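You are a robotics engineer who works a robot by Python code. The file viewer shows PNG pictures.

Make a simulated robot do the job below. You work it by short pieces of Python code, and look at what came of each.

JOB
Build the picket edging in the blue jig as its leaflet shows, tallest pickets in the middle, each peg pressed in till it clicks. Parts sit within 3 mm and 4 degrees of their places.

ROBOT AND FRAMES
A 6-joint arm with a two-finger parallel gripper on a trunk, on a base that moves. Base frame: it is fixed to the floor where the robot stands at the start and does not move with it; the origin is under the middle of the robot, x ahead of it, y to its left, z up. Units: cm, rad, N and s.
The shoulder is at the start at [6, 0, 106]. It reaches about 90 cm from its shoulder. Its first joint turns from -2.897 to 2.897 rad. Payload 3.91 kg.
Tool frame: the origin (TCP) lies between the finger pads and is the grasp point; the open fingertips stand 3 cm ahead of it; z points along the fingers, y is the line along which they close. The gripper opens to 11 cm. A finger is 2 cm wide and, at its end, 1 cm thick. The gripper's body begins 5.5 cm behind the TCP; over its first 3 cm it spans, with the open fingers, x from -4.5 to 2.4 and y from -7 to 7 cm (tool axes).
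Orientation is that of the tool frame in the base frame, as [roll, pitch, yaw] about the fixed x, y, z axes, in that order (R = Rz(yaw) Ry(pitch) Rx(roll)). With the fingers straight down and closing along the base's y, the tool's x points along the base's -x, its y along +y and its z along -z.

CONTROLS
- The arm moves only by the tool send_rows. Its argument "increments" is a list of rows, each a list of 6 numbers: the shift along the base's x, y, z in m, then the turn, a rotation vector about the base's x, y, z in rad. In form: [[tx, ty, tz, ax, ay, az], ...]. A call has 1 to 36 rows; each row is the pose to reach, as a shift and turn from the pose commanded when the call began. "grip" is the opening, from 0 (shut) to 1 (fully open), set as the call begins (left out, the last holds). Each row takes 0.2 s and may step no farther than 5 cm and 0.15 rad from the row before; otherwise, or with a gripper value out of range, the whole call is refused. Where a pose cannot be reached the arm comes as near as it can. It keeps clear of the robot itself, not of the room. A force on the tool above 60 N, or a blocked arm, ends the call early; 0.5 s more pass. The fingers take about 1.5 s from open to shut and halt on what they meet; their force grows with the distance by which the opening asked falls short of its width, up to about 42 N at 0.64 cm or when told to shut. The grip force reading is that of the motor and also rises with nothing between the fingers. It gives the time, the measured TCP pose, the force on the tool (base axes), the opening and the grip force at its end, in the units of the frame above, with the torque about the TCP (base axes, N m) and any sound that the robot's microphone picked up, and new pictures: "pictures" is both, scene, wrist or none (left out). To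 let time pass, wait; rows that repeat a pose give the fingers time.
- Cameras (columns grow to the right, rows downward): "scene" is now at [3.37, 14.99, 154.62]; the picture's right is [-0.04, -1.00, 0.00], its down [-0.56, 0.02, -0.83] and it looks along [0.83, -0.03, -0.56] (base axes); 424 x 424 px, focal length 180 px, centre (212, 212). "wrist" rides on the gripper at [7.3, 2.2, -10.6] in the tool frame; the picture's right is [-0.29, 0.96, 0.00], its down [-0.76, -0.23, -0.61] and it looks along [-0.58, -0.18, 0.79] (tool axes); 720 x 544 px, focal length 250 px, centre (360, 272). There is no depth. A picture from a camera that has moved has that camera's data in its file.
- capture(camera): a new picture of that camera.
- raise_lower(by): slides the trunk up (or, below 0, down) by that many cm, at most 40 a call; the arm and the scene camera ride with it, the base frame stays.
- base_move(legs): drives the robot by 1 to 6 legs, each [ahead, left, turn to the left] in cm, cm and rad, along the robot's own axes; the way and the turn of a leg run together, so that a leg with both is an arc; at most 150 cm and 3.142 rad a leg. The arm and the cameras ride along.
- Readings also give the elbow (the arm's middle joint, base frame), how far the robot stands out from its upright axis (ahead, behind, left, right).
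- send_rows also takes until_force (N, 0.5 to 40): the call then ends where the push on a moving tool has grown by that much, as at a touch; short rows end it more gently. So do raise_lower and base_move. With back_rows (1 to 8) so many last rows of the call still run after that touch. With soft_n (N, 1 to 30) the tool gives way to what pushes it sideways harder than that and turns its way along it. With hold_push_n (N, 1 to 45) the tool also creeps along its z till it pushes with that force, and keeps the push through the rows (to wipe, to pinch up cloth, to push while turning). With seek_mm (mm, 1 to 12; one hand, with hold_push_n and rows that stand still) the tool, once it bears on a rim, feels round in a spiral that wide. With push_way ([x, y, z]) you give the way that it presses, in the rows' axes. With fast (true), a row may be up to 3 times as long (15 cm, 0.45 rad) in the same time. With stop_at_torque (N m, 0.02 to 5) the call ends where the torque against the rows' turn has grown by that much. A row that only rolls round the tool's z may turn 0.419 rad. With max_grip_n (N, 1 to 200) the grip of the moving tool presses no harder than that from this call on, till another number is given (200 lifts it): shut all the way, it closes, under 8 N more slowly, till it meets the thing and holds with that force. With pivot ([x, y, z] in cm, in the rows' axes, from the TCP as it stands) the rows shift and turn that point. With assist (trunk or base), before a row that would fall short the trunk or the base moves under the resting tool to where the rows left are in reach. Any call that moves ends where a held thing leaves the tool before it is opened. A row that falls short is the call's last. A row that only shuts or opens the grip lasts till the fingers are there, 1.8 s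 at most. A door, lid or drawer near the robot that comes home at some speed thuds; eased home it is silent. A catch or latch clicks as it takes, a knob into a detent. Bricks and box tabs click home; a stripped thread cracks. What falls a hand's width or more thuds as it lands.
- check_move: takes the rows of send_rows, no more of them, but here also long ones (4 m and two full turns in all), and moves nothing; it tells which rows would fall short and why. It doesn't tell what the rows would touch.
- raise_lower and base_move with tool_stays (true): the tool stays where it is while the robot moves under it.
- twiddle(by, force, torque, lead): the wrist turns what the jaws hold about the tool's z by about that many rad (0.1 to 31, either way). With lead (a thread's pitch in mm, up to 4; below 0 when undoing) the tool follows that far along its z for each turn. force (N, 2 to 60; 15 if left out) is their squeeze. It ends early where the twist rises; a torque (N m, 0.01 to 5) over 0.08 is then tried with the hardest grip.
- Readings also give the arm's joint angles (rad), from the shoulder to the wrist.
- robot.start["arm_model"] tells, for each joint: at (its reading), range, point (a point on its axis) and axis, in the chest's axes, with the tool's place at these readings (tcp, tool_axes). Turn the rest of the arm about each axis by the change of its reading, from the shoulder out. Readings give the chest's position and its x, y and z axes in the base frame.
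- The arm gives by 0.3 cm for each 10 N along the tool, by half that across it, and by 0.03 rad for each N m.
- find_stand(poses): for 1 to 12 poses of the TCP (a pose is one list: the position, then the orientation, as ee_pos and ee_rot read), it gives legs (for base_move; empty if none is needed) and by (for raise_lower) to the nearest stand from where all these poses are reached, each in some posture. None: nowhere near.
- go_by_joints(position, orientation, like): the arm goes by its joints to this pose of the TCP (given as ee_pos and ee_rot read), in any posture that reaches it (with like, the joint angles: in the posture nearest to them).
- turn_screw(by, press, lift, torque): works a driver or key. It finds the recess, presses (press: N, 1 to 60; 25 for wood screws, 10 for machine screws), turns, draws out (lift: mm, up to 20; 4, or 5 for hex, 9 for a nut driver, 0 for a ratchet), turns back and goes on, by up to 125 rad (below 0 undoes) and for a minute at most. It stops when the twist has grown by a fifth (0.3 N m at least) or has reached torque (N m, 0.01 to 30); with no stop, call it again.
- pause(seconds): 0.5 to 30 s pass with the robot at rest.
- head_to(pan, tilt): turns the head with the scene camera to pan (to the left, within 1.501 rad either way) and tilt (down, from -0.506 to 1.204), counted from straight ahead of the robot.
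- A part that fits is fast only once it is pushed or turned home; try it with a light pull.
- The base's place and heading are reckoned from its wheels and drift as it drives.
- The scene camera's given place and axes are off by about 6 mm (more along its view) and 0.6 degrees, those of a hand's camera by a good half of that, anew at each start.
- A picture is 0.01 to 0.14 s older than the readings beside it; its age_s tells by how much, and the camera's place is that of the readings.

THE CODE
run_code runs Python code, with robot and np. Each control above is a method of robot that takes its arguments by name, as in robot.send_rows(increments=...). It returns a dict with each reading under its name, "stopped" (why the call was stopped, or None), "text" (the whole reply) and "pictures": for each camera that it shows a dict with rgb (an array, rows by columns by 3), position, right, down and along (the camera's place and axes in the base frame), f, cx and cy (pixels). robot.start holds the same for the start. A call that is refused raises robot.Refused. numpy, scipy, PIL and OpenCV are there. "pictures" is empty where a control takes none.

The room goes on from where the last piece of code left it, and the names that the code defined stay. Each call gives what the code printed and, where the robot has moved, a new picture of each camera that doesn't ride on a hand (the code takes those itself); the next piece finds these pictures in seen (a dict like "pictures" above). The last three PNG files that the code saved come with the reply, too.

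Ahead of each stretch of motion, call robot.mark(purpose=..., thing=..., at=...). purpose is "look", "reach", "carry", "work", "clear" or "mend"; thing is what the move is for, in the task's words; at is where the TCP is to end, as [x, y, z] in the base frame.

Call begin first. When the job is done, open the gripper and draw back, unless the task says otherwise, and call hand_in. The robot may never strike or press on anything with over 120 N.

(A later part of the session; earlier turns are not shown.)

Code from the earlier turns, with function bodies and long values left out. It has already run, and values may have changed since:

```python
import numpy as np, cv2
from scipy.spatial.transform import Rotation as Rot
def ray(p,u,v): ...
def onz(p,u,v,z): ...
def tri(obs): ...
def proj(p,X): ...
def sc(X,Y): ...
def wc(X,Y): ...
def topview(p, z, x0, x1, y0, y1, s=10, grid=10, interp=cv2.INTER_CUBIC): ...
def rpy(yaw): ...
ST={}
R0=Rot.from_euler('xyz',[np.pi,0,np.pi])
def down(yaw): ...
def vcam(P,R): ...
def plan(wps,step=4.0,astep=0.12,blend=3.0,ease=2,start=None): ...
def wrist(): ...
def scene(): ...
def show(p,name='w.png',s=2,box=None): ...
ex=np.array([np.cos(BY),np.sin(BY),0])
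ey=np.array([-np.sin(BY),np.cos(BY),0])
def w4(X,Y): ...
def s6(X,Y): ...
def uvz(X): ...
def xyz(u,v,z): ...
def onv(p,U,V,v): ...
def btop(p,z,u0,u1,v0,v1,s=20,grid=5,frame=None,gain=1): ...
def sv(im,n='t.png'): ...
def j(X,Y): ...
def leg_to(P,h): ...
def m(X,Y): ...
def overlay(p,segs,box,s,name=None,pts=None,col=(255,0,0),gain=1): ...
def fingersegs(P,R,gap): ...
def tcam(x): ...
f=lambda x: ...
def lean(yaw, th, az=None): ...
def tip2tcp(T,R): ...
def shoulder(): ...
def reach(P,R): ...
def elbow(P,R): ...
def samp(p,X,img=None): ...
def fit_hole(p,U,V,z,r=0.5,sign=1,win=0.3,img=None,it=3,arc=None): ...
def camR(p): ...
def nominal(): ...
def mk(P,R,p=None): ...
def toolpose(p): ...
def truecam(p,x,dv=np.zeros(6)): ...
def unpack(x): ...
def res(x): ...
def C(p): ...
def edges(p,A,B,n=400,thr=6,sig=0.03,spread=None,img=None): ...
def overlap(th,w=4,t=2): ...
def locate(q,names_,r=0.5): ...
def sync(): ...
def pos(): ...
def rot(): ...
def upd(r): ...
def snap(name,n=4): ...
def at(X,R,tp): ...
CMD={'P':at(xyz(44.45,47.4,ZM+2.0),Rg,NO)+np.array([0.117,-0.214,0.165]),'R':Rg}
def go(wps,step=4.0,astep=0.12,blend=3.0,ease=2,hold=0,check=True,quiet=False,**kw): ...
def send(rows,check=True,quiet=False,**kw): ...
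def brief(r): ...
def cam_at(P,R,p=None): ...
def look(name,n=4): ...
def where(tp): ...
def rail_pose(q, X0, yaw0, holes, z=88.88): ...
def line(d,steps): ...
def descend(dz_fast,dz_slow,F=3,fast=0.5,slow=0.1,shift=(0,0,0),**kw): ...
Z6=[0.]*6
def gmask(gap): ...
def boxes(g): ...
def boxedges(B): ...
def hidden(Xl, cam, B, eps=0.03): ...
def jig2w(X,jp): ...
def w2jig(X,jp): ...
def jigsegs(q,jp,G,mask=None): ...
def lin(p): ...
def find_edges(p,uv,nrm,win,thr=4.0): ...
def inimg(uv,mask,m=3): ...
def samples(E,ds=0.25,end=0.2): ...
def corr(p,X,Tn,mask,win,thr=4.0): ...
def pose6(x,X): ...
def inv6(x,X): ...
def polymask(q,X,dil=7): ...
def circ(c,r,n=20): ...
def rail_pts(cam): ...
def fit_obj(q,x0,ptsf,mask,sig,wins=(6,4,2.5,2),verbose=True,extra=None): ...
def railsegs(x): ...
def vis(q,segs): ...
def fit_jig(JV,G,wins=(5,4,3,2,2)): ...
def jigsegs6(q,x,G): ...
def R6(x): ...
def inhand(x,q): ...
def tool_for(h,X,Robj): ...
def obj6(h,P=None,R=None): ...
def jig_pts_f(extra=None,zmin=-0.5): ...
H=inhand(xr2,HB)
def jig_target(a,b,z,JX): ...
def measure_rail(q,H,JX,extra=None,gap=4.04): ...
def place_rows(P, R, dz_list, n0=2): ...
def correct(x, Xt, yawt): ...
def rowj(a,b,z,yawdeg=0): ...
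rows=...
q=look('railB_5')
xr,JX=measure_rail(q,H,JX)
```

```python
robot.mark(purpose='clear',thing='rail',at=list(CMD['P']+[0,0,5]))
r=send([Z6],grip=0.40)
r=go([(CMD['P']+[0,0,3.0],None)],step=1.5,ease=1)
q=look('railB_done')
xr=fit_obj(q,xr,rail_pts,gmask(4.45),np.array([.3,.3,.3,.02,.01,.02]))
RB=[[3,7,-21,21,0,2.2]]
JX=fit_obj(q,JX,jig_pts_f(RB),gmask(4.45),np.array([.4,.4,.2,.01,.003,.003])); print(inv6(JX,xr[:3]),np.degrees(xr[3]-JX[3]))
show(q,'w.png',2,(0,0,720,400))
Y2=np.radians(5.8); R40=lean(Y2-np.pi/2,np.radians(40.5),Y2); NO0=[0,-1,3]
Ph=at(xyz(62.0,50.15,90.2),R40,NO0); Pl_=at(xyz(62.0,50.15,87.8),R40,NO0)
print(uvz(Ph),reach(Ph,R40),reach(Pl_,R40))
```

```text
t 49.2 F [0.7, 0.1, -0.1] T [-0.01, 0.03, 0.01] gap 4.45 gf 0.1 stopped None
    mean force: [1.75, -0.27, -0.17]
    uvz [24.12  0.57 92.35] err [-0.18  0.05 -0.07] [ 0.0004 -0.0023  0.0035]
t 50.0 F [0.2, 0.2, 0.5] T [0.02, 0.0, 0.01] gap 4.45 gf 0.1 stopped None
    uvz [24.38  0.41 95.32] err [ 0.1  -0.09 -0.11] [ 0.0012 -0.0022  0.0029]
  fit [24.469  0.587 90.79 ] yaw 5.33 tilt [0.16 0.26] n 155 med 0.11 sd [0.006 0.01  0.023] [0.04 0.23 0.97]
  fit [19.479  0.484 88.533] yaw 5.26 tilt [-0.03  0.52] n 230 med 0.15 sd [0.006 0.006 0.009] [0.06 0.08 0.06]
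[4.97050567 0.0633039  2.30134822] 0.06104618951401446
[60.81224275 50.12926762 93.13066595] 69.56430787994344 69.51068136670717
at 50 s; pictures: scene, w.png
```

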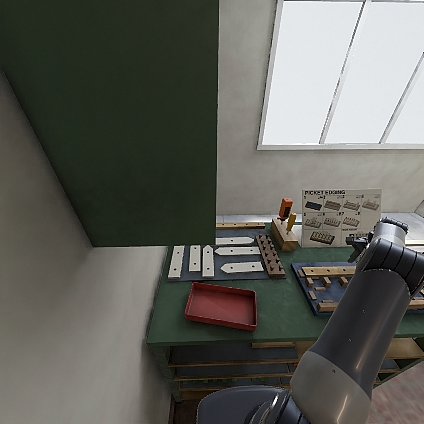

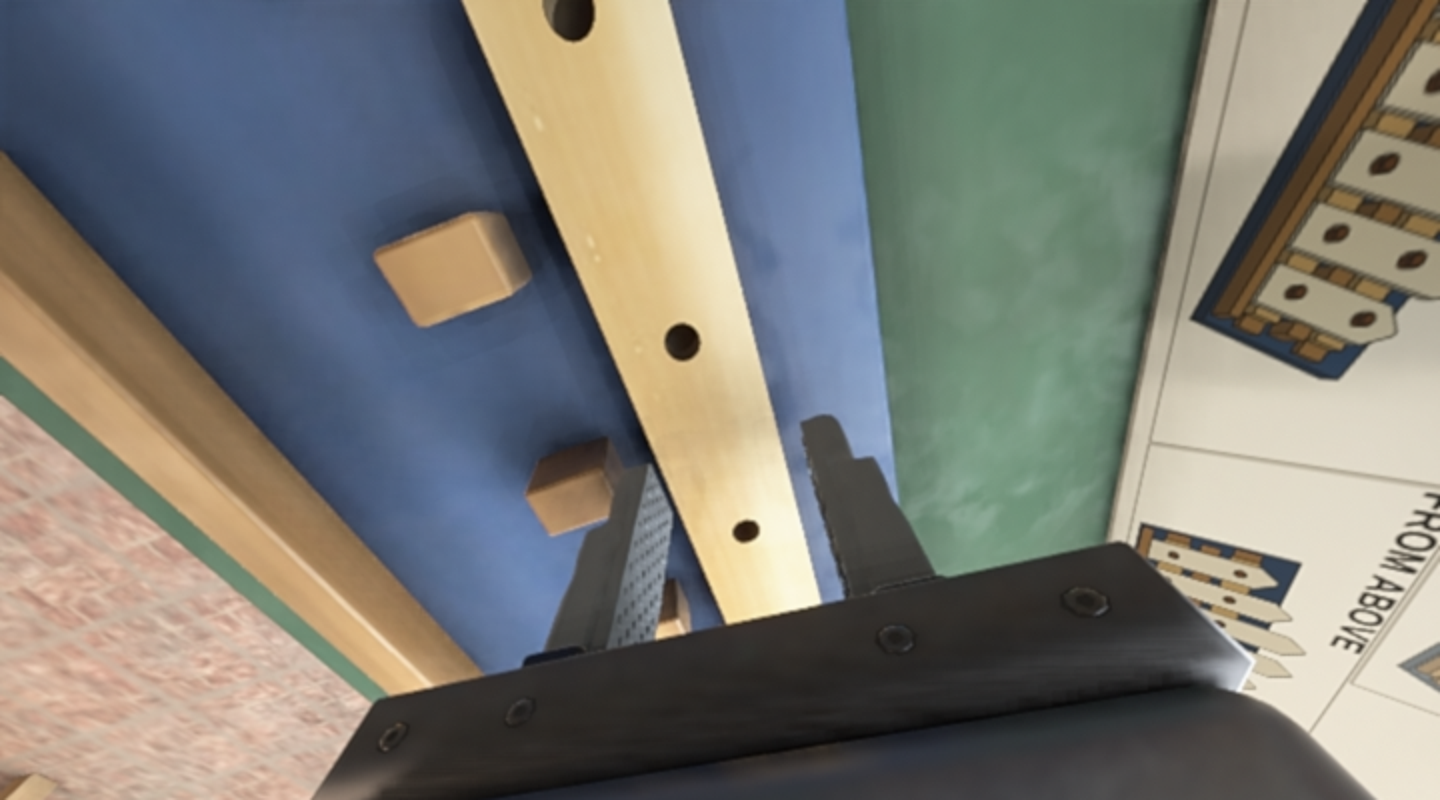

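```python
CMD['P'][2]-=0.22
R41=lean(Y2-np.pi/2,np.radians(41.5),Y2); Ph=at(xyz(62.1,50.15,90.4),R41,NO0)
wps=[(xyz(24.5,6,98.5),None),(xyz(27,33,98.5),None),(xyz(42,48,98),lean(Y2-np.pi/2,np.radians(20),Y2)),(Ph+[-1,0,1.2],R41),(Ph,R41)]
rows=plan(wps,4.2,0.12,3.0,2,start=(CMD['P'],CMD['R'])); print(len(rows))
for r_ in rows[::3]:
    P=CMD['P']+np.array(r_[:3])*100; R=Rot.from_rotvec(r_[3:])*CMD['R']; print(uvz(P).round(1),round(reach(P,R),1),uvz(elbow(P,R)).round(1))
robot.mark(purpose='reach',thing='rail',at=list(Ph))
r=send(rows,grip=0.0)
q=look('r2_hook'); show(q,'w.png',2.2,(0,0,720,400))
c2,y2,pit=rail_pose(q,xyz(59.25,50.12,88.88),Y2,[3,4]); print(uvz(c2),np.degrees(y2),pit)
```

```text
20
[24.3  1.7 95.9] 64.5 [ -0.6  25.2 125. ]
[25.1 11.9 98.5] 58.6 [ -1.7  31.4 131.6]
[26.2 24.3 98.5] 53.0 [ -2.5  37.7 135.2]
[29.7 35.7 98.4] 51.4 [ -1.7  42.7 135.9]
[38.5 44.5 98.1] 55.8 [  2.5  46.2 133. ]
[49.2 48.9 96.6] 62.0 [  8.   48.2 126.8]
[59.9 50.2 94.2] 68.5 [ 13.2  48.9 115.5]
t 55.2 F [-1.5, 0.0, -0.2] T [-0.03, -0.04, -0.03] gap 0.0 gf 32.2 stopped None
    uvz [60.97 50.23 93.18] err [ 0.1   0.11 -0.13] [-0.0065  0.004   0.0033]
 hole 3 [59.3  53.63 88.88] 0.52 0.002
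 hole 4 [59.2  60.7  88.88] 0.53 0.003
[59.34562063 50.09476858 88.88      ] 5.58089651853883 7.07111955866034
at 55 s; pictures: scene, w.png
```

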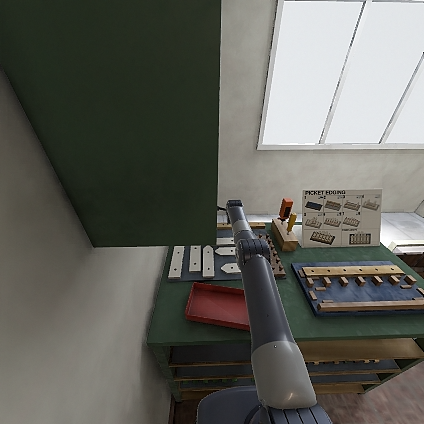

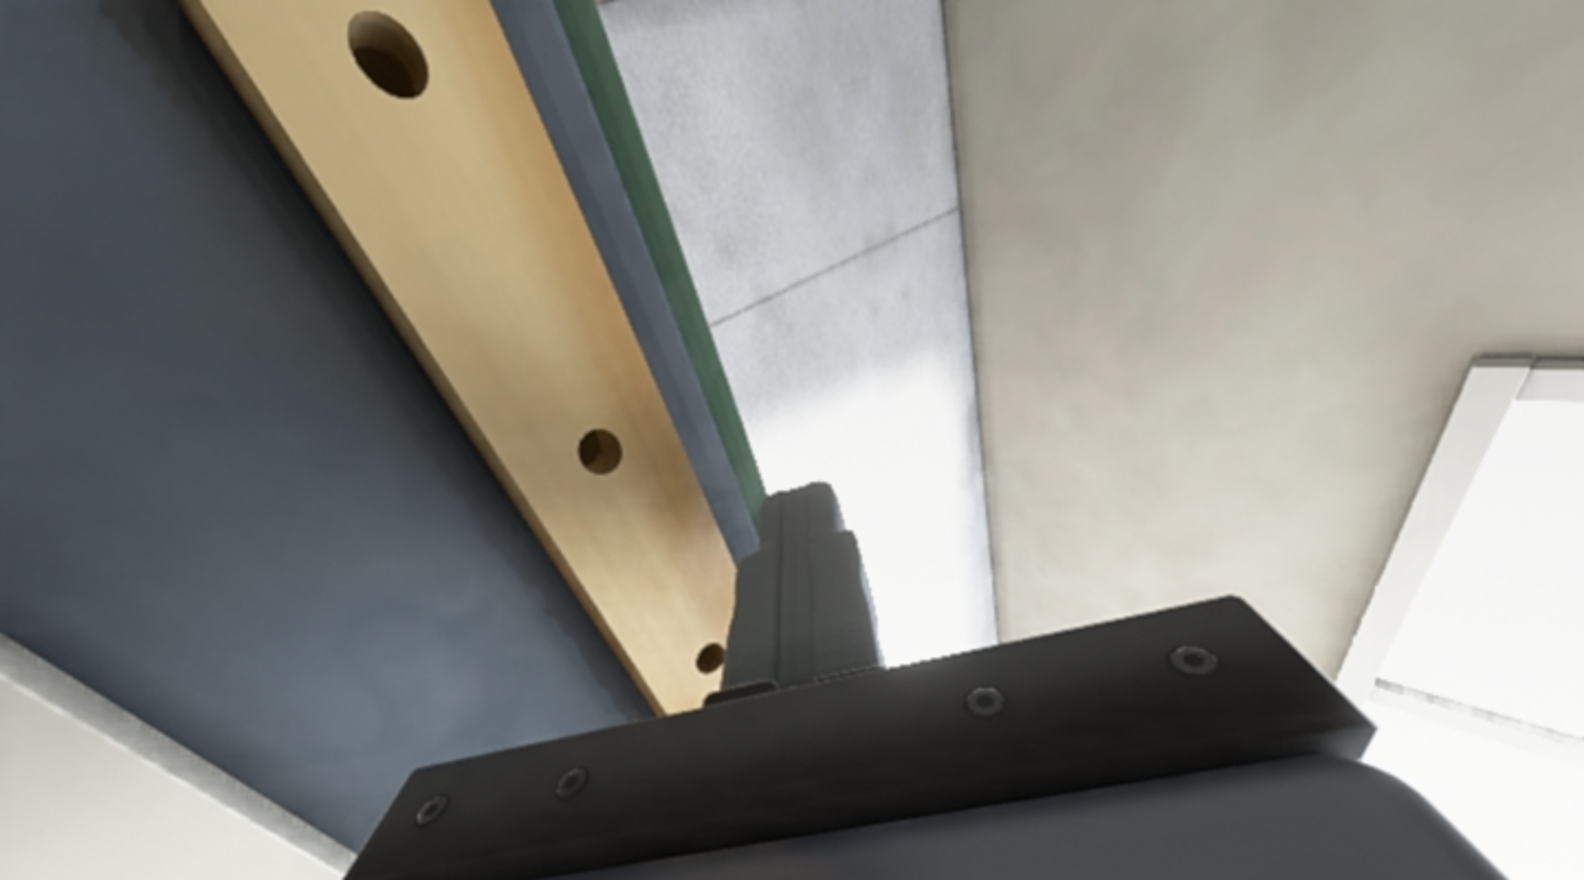

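```python
Pa=at(xyz(62.1,50.1,88.2),R41,NO0); Pb=Pa-6.9*np.array([np.cos(Y2),np.sin(Y2),0])
robot.mark(purpose='work',thing='rail',at=list(Pb))
r=go([(Pa,R41),(Pb,R41)],step=0.6,blend=0.2,ease=1,until_force=12)
q=look('r2_dragged'); show(q,'w.png',2.2,(0,0,720,400))
```

```text
t 59.3 F [0.5, 0.0, 3.7] T [0.05, 0.01, -0.03] gap 0.0 gf 32.0 stopped None
    uvz [53.85 50.12 91.2 ] err [-0.13  0.15  0.09] [-0.0068  0.0018  0.004 ]
at 59 s; pictures: scene, w.png
```

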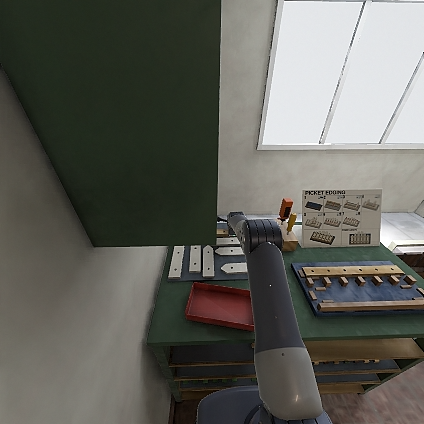

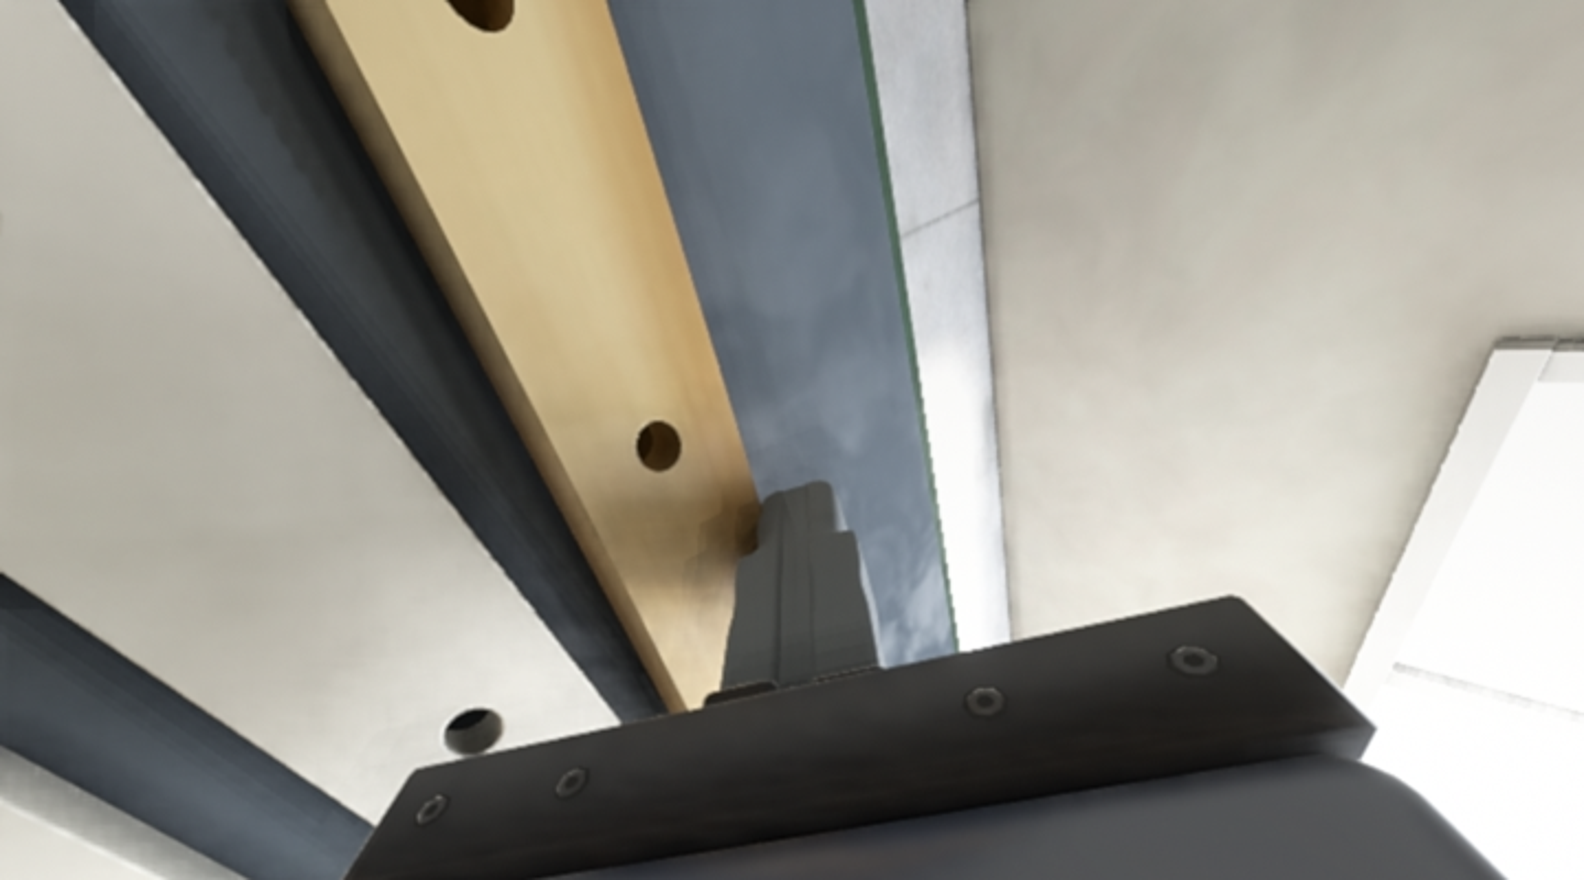

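```python
def rail_pts(cam):
    B=np.array([[-2,2,-21,21,-2.2,0.]]); E=boxedges(B); i,t=samples(E,0.15); X=E[i,0]+(E[i,1]-E[i,0])*t[:,None]; Tn=E[i,1]-E[i,0]; Tn/=np.linalg.norm(Tn,axis=1,keepdims=True)
    ok=~hidden(X,cam,B,0.01); X,Tn=X[ok],Tn[ok]; kind=np.zeros(len(X))
    for k in range(6):
        a,b=circ([0,(k-2.5)*7,0],0.5); X=np.r_[X,a];Tn=np.r_[Tn,b]; kind=np.r_[kind,np.ones(len(a))]
    return X,Tn,kind
_,c,_,_=fit_hole(q,658/2.2,446/2.2,88.88); print(uvz(c))
for v in [59,56,53]:
    print(v,[(float(round(uvz(X)[0],2)),round(d)) for X,d in edges(q,xyz(46,v,88.88),xyz(57,v,88.88),800,thr=10,spread=ey*0.3)])
    print(v,[(float(round(uvz(X)[0],2)),round(d)) for X,d in edges(q,xyz(46,v,87.9),xyz(50,v,87.9),400,thr=15,spread=ey*0.3)])
```

```text
[52.92987869 53.59037689 88.88      ]
59 [(48.79, -157), (49.86, -11), (50.52, -10), (50.79, 26), (51.18, 102), (55.17, -60)]
59 [(48.83, -159)]
56 [(48.89, -139), (50.64, 25), (50.81, 13), (51.04, 85), (55.04, -45)]
56 [(48.93, -131)]
53 [(48.99, -133), (50.47, 36), (50.59, 15), (50.91, 30), (52.55, -15), (53.3, 16), (54.9, -28)]
53 [(49.02, -129)]
at 59 s; pictures: none, as the robot has not moved
```

```python
x2=fit_obj(q,np.r_[xyz(52.78,50.1,88.88),np.radians(2.2),0,0],rail_pts,gmask(0),np.array([.3,.3,.1,.02,.005,.005]))
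y2=x2[3]; e2=np.array([np.cos(y2),np.sin(y2),0]); R13=lean(y2-np.pi/2,np.radians(13.5),y2)
g=4.75; NO=[0,-g/2-1,3]; NI=[0,-g/2,3]; FI=[0,g/2,3]
Xn=(x2[:3]-e2*2.2)*[1,1,0]
print(reach(at(Xn+[0,0,87.2],R13,NI),R13))
robot.mark(purpose='reach',thing='rail',at=list(at(Xn+[0,0,87.2],R13,NI)))
r=go([(CMD['P']+0.4*ex+[0,0,2.2],None)],step=1.5,ease=1)
r=go([(at(Xn+[0,0,90.8],R13,NI),R13),(at(Xn+[0,0,89.8],R13,NI),R13)],step=1.5,astep=0.1,blend=0.5,ease=1,grip=0.43)
q=look('r2_pre'); x2=fit_obj(q,x2,rail_pts,gmask(4.75),np.array([.3,.3,.3,.02,.005,.005]))
print('NI in rail frame',inv6(x2,CMD['P']+CMD['R'].apply(NI)).round(2),where(NO))
for v in [55]: print(v,[(float(round(uvz(X)[0],2)),round(d)) for X,d in edges(q,xyz(46,v,x2[2]-1),xyz(50,v,x2[2]-1),400,thr=15,spread=ey*0.3)])
show(q,'w.png',2.2,(0,0,720,400))
```

```text
fit [52.784 50.055 88.831] yaw 2.16 tilt [-0.02 -0.05] n 143 med 0.09 sd [0.009 0.008 0.027] [0.07 0.22 0.12]
69.60574464901805
t 60.2 F [0.5, -0.7, -0.4] T [0.0, -0.03, 0.0] gap 0.0 gf 32.1 stopped None
    uvz [54.36 50.11 93.26] err [-0.01  0.16 -0.05] [-0.0066  0.0042  0.0052]
t 61.9 F [0.1, -0.5, 0.4] T [0.0, 0.0, -0.02] gap 4.72 gf 0.0 stopped None
    uvz [52.07 49.98 93.18] err [-0.12 -0.11 -0.1 ] [ 0.0001 -0.0008  0.0041]
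  fit [52.578 50.3   88.854] yaw 2.55 tilt [ 0.11 -0.1 ] n 153 med 0.13 sd [0.005 0.012 0.025] [0.04 0.18 0.28]
NI in rail frame [-1.98 -0.22  0.95] [49.62 50.2  89.57]
55 [(48.87, -62), (49.06, -45)]
at 62 s; pictures: scene, w.png
```

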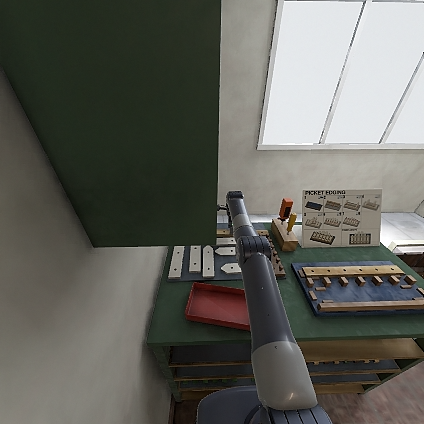

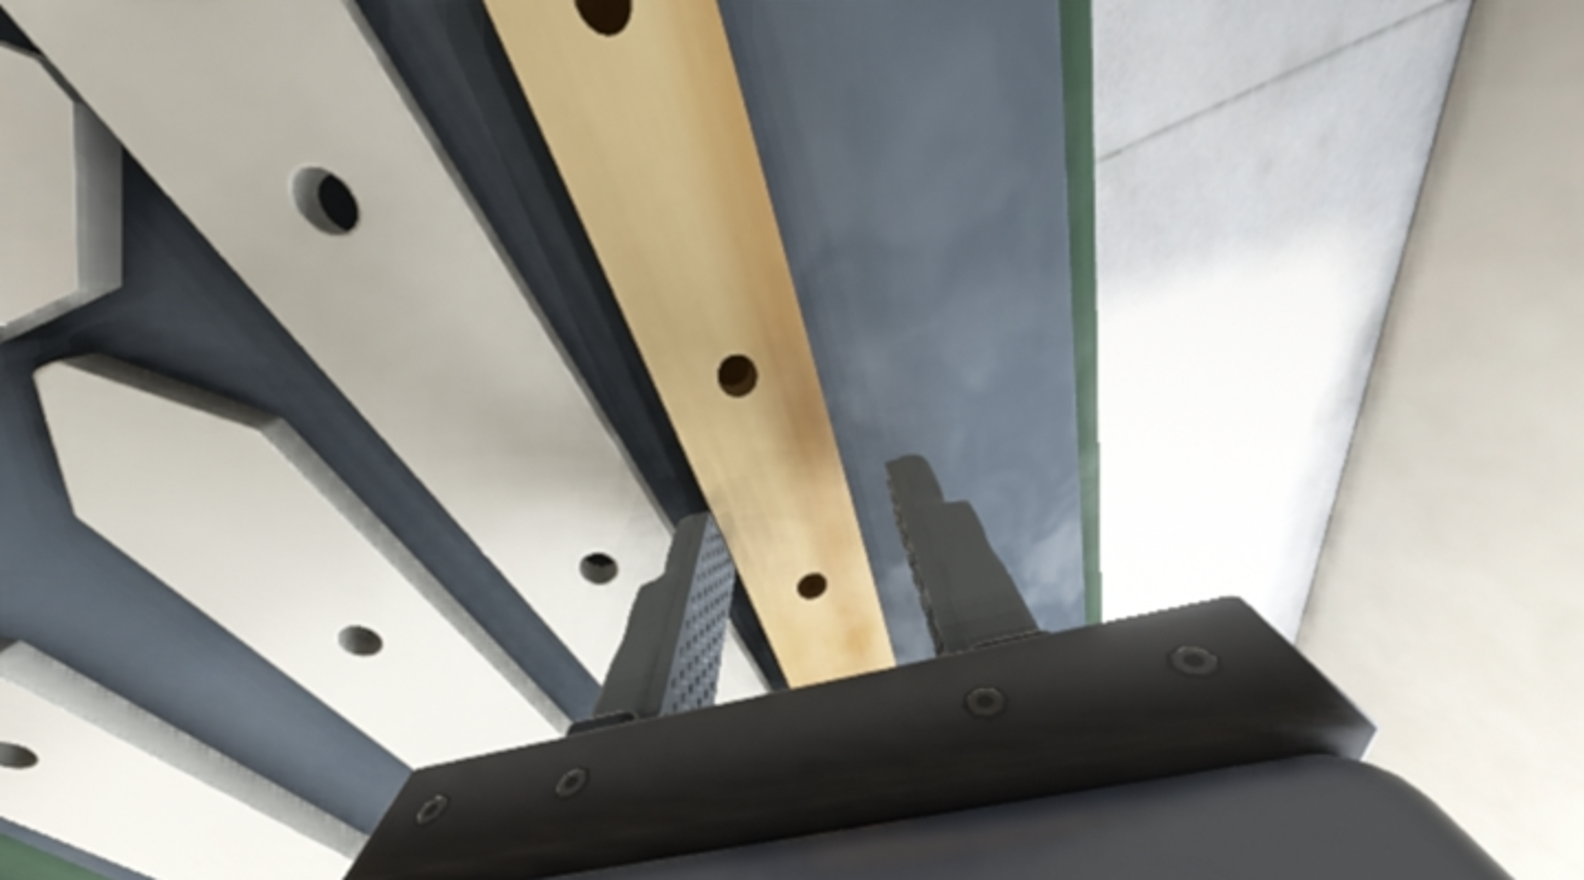

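```python
r=descend(2.3,0.7,shift=-0.25*ex+0.2*ey,fast=0.4)
print(where(NO),where(NI),where(FI))
q=look('r2_down'); x2=fit_obj(q,x2,rail_pts,gmask(4.75),np.array([.3,.3,.3,.02,.005,.005])); print('NI in rail frame',inv6(x2,CMD['P']+CMD['R'].apply(NI)).round(2))
show(q,'a.png',2.2,(0,0,720,400))
if inv6(x2,CMD['P']+CMD['R'].apply(NI))[2]<-1.5:
    r=send([Z6],grip=0.0,max_grip_n=22)
    robot.mark(purpose='carry',thing='rail',at=list(CMD['P']+[0,0,2]))
    r=go([(CMD['P']+[0,0,2.0]-0.2*ex,None)],step=0.7,ease=1)
    q=look('r2_up'); show(q,'w.png',2.2,(0,0,720,400))
```

```text
t 64.8 F [0.7, -0.2, 1.4] T [0.02, 0.02, -0.02] gap 4.72 gf 0.0 stopped stopped in row 12: the force on the tool changed by as much as was asked; the commanded pose now lies on the row's line, as far along as the tool got
    uvz [51.85 50.31 90.6 ] err [0. 0. 0.] [0. 0. 0.]
[49.28 50.42 86.89] [50.25 50.38 87.13] [54.86 50.19 88.24]
  fit [52.47  50.252 88.871] yaw 2.8 tilt [ 0.18 -0.09] n 114 med 0.12 sd [0.006 0.013 0.019] [0.05 0.14 0.28]
NI in rail frame [-2.22  0.05 -1.74]
t 65.5 F [-0.3, 1.6, 0.5] T [-0.01, 0.04, 0.02] gap 4.25 gf 19.2 stopped None
    mean force: [0.09, 0.08, 0.06]
    uvz [51.88 50.35 90.67] err [0.03 0.04 0.06] [-0.001   0.0045 -0.0017]
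t 66.6 F [1.2, -0.6, -1.9] T [-0.01, 0.0, 0.04] gap 4.12 gf 19.7 stopped None
    uvz [51.61 50.22 92.6 ] err [-0.04 -0.09  0.  ] [-0.0035  0.0081  0.    ]
at 67 s; pictures: scene, a.png, w.png
```

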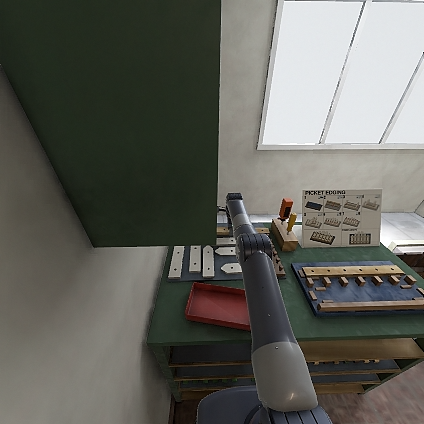

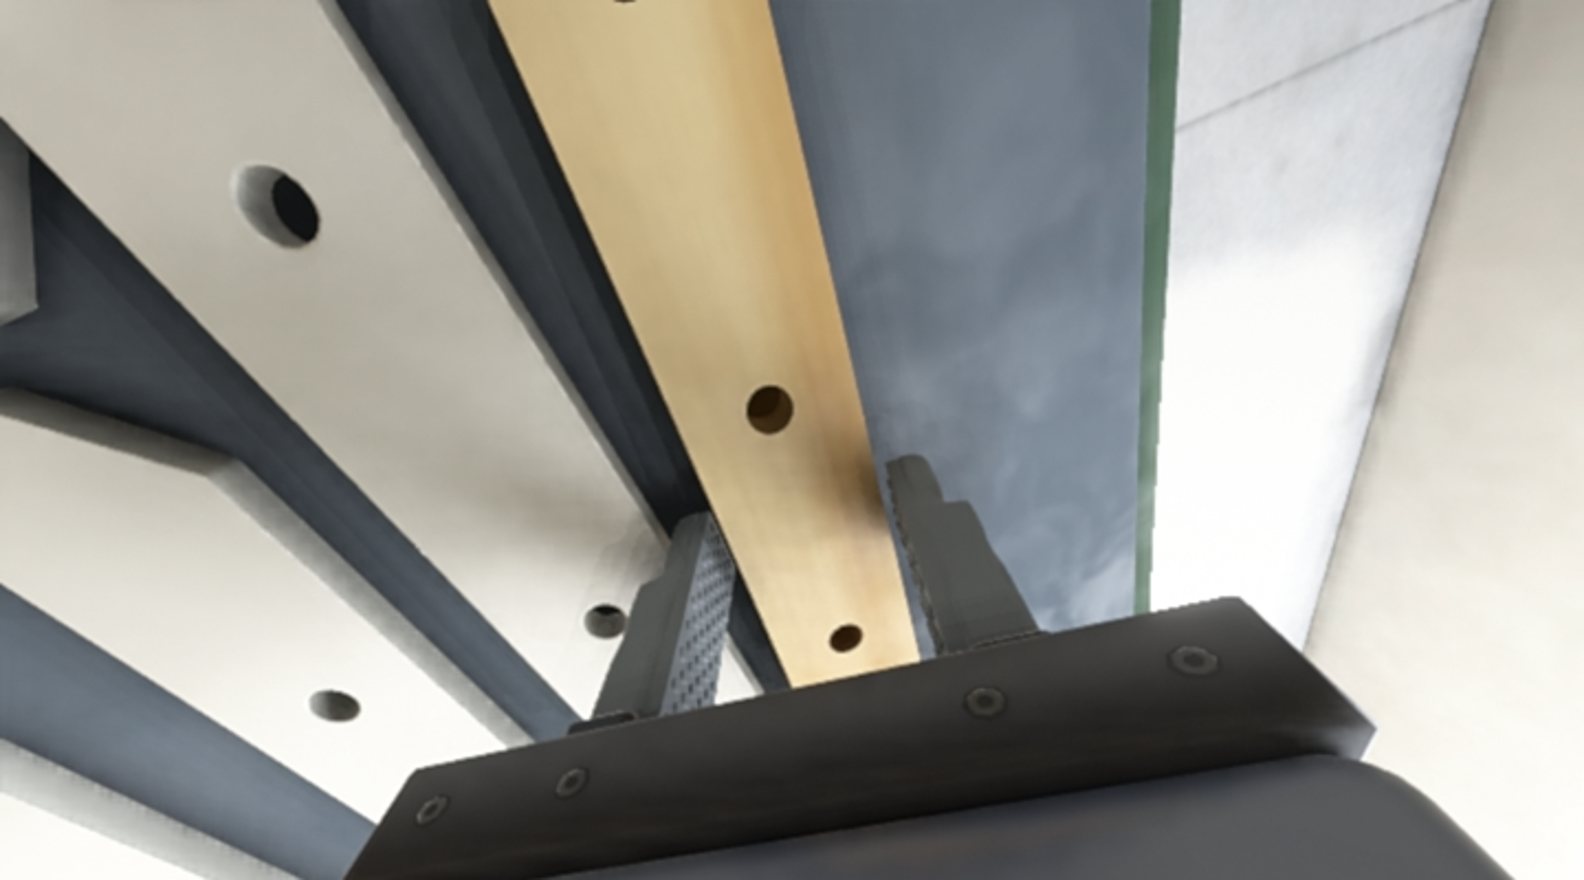

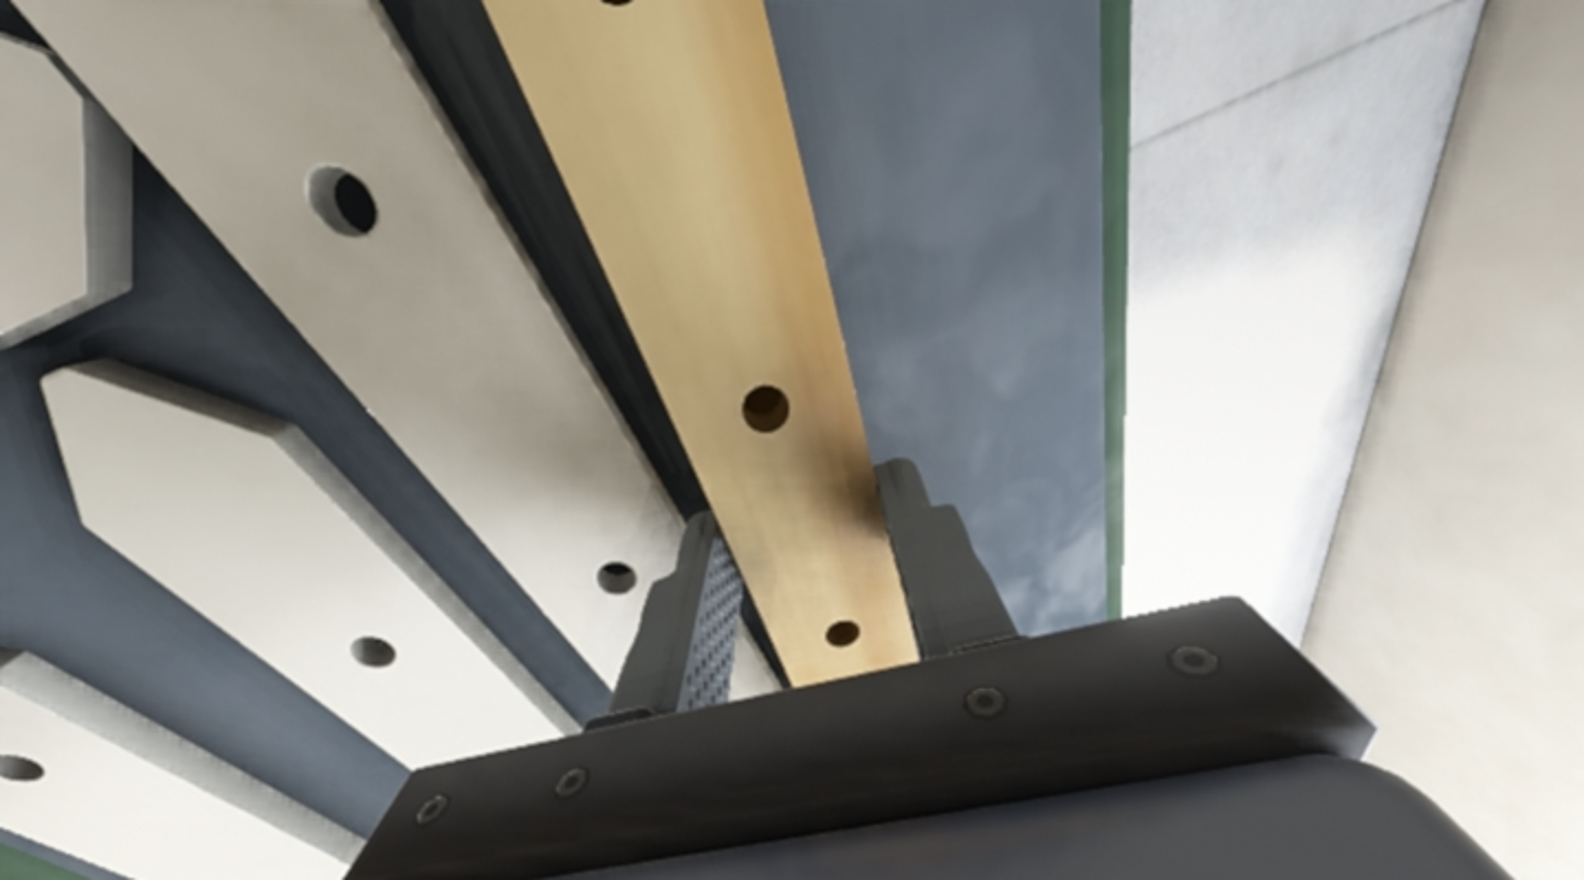

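```python
x0=x2.copy(); x0[:3]+=np.array([0,0,1.9])-0.2*ex; x0[5]=np.radians(-5)
x2=fit_obj(q,x0,rail_pts,gmask(4.12),np.array([.3,.3,.3,.02,.02,.1]))
H=inhand(x2,q); print(H[0],np.degrees((R0.inv()*Rot.from_euler('z',np.pi/2)*H[1].inv()).as_rotvec()))
print('roll vs tool',np.degrees(obj6(H,CMD['P'],down(-np.pi/2))[3:]))
xx=obj6(H,CMD['P'],down(-np.pi/2)); xx[4]=0; xx[5]=np.radians(8.5); H=(down(-np.pi/2).inv().apply(xx[:3]-CMD['P']),down(-np.pi/2).inv()*R6(xx))
JX=np.r_[xyz(19.6,0.48,88.2),np.radians(5.42),0,0]
Pt,Rt=tool_for(H,*jig_target(-5,0,2.2+3.6,JX))
Y_=np.radians(5.2)
wps=[(xyz(51.2,50.6,95.4),lean(Y_-np.pi/2,np.radians(13.5),Y_)),(xyz(49.5,51.3,97.5),lean(Y_-np.pi/2,np.radians(12),Y_)),(xyz(32,50,98.2),Rt),(xyz(21,30,98.2),Rt),(Pt+[0,0,1.0]+6*ey,Rt),(Pt,Rt)]
rows=plan(wps,3.3,0.1,1.8,3,start=(CMD['P'],CMD['R'])); print(len(rows))
for r_ in rows[:4]+rows[4::3]:
    P=CMD['P']+np.array(r_[:3])*100; R=Rot.from_rotvec(r_[3:])*CMD['R']; print(uvz(P).round(1),round(reach(P,R),1),uvz(elbow(P,R)).round(1))
robot.mark(purpose='carry',thing='rail',at=list(Pt-[0,0,3.6]))
r=send(rows)
q=look('railA_hover'); xr,JX=measure_rail(q,H,JX,RB,4.12)
```

```text
fit [52.229 50.255 90.674] yaw 3.03 tilt [ 1.23 -3.93] n 104 med 0.09 sd [0.008 0.013 0.02 ] [0.05 0.17 1.65]
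[-0.03313107  0.10875517  2.00939019] [-9.63135681 -1.06800107  0.49809801]
roll vs tool [0.49928874 1.02602289 9.63588834]
27
[51.5 50.4 93.4] 69.1 [ 13.1  49.2 116. ]
[51.2 50.6 94.9] 69.0 [ 12.8  49.2 117. ]
[50.  51.  96.8] 68.4 [ 12.   49.4 119.3]
[47.2 51.1 97.6] 66.2 [ 10.   49.4 123.6]
[44.  50.9 97.7] 63.3 [  7.8  49.3 127.1]
[34.5 50.2 98.1] 54.6 [  1.4  48.9 134. ]
[28.6 43.8 98.2] 49.2 [ -2.6  46.2 136.9]
[23.9 35.4 98.2] 46.3 [ -5.4  43.  138.1]
[20.  26.7 98. ] 46.0 [ -6.9  39.6 138.2]
[17.4 17.5 97.5] 48.8 [ -7.   35.3 136.8]
[14.7  8.3 97.1] 53.1 [ -7.1  30.4 134.4]
[14.2  1.2 96.1] 58.1 [ -6.5  26.1 130.8]
t 73.1 F [-0.5, -0.1, -2.0] T [-0.02, 0.03, -0.04] gap 4.12 gf 19.2 stopped None
    uvz [14.17  0.53 95.86] err [-0.03  0.06 -0.11] [-0.0033  0.0029  0.0036]
  fit [14.599  0.434 94.014] yaw 5.44 tilt [1.01 0.58] n 104 med 0.09 sd [0.007 0.012 0.02 ] [0.05 0.18 0.93]
  fit [19.612  0.535 88.352] yaw 5.28 tilt [0.03 0.19] n 223 med 0.24 sd [0.007 0.007 0.012] [0.05 0.08 0.07]
  rail in jig: top centre [-5.032 -0.055  5.646] bottom [-5.042 -0.02   3.646] dyaw 0.17
at 73 s; pictures: scene, w.png
```

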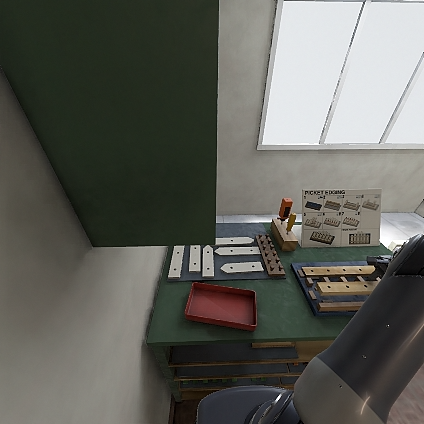

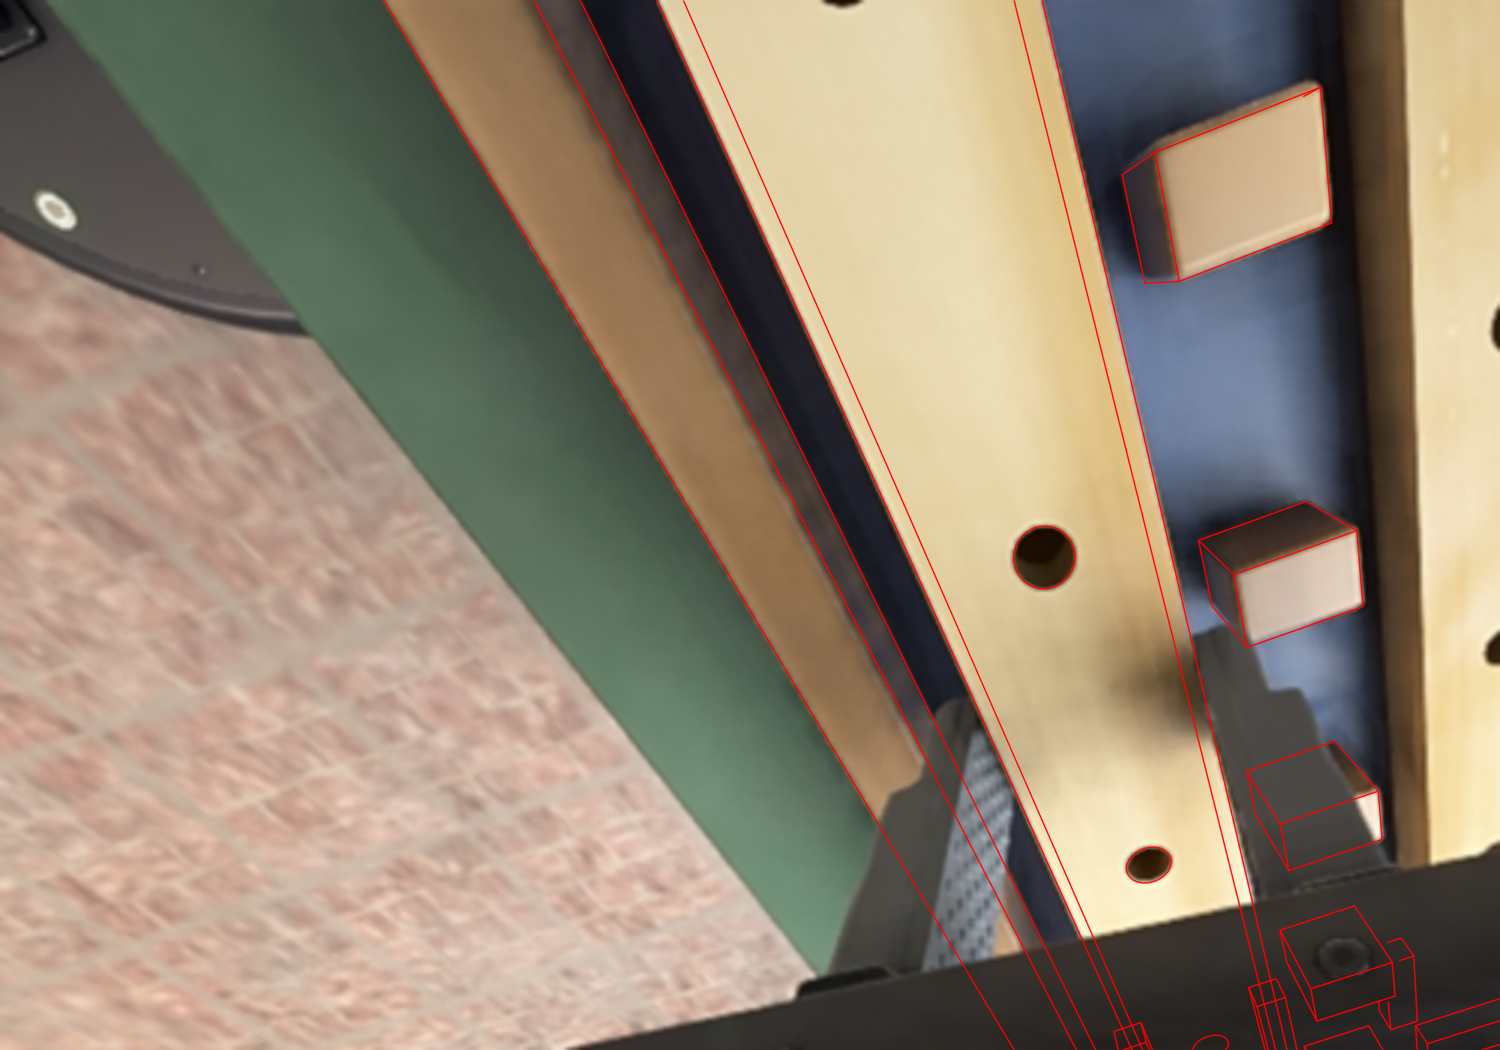

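```python
xx=xr.copy(); xx[4]-=np.radians(0.35); H=inhand(xx,q)
P,R=tool_for(H,*jig_target(-5,0.0,2.2+1.45,JX))
r=go([(P,R)],step=0.8,astep=0.05,ease=1)
q=look('railA_low'); xr,JX=measure_rail(q,H,JX,RB,4.12)
```

```text
t 74.3 F [-0.5, 0.8, -1.4] T [0.0, 0.0, 0.02] gap 4.09 gf 19.0 stopped None
    uvz [14.14  0.45 93.95] err [-0.04 -0.09 -0.  ] [ 0.0022  0.0053 -0.001 ]
  fit [14.611  0.496 92.007] yaw 5.26 tilt [0.42 0.37] n 104 med 0.1 sd [0.007 0.012 0.02 ] [0.05 0.18 0.94]
  fit [19.651  0.556 88.185] yaw 5.63 tilt [-0.15  0.08] n 211 med 0.31 sd [0.007 0.006 0.01 ] [0.06 0.08 0.06]
  rail in jig: top centre [-5.047e+00  3.000e-03  3.814e+00] bottom [-5.055  0.024  1.814] dyaw -0.37
at 74 s; pictures: scene, w.png
```

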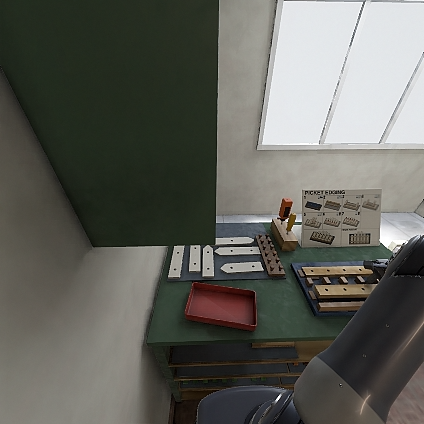

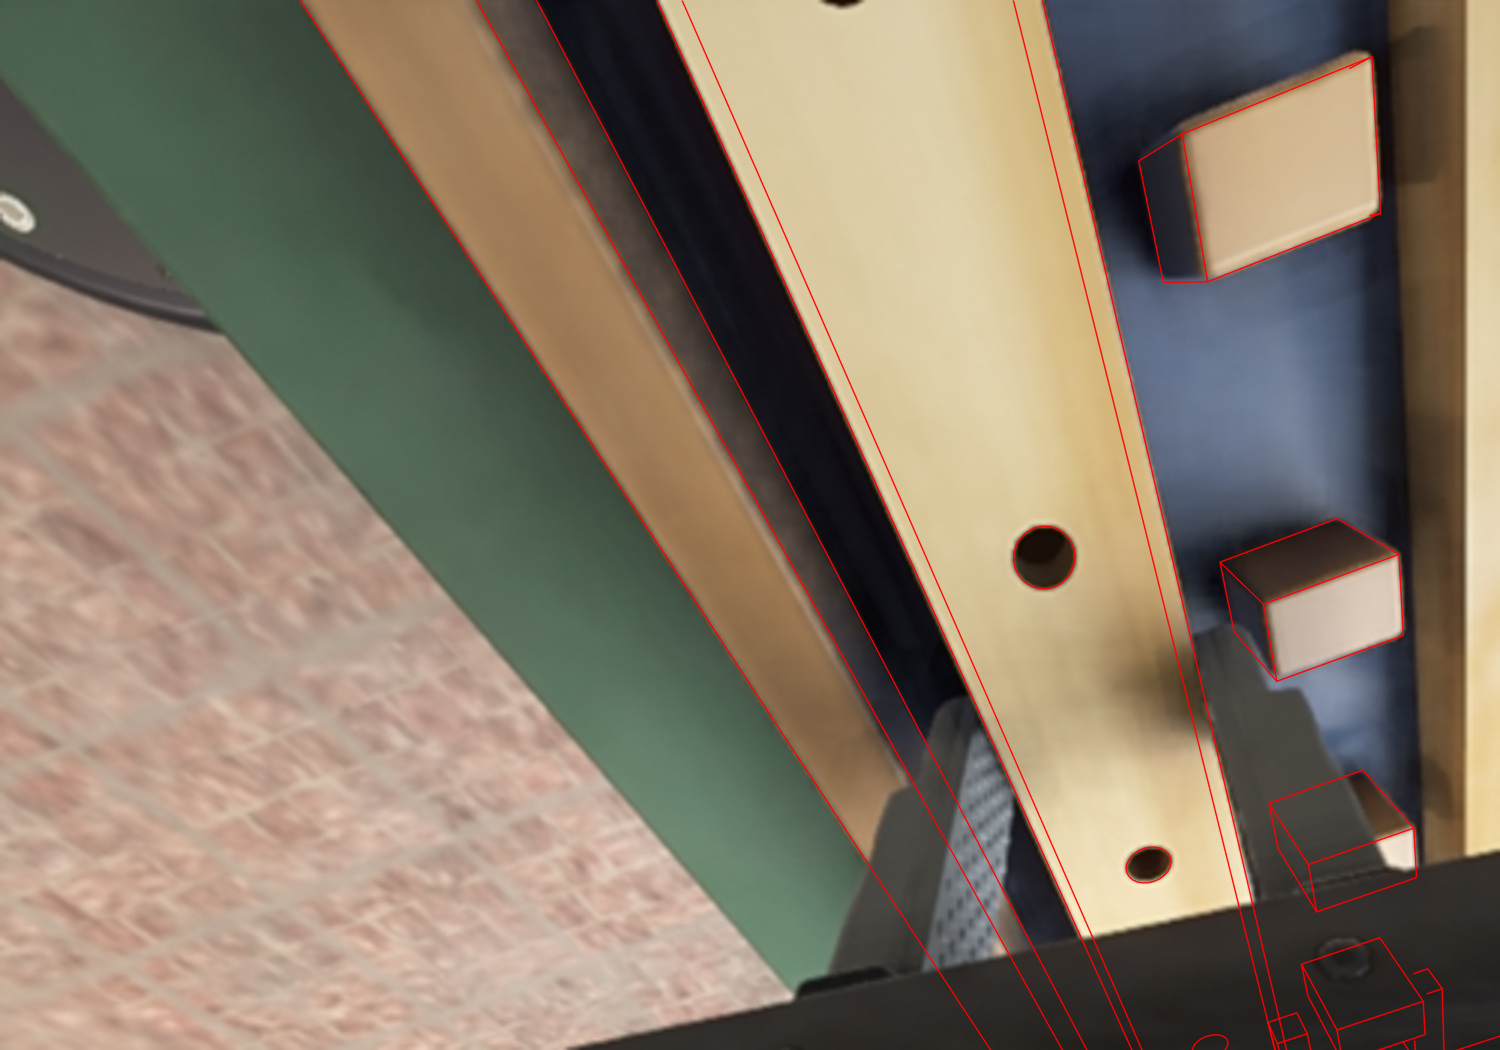

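```python
r=send([rowj(0.05,0,-0.12,0.4),rowj(0.05,0,-0.28,0.4)]+[rowj(0.04,0.01,-dz,0.3) for dz in np.arange(0.44,2.0,0.16)],until_force=4)
q=look('railA_2'); xr,JX=measure_rail(q,H,JX,RB,4.12)
```

```text
t 76.8 F [-3.4, 0.8, -3.4] T [-0.12, 0.23, 0.02] gap 4.09 gf 18.3 stopped stopped in row 10: the force on the tool changed by as much as was asked; the commanded pose now lies on the row's line, as far along as the tool got
    uvz [14.21  0.63 92.69] err [0. 0. 0.] [0. 0. 0.]
  fit [14.607  0.587 90.731] yaw 5.56 tilt [-0.38  0.66] n 103 med 0.12 sd [0.007 0.012 0.019] [0.06 0.17 0.94]
  fit [19.571  0.598 88.143] yaw 5.62 tilt [-0.12  0.09] n 188 med 0.26 sd [0.008 0.005 0.011] [0.06 0.07 0.06]
  rail in jig: top centre [-4.968  0.055  2.58 ] bottom [-4.989  0.048  0.58 ] dyaw -0.06
at 77 s; pictures: scene, w.png
```

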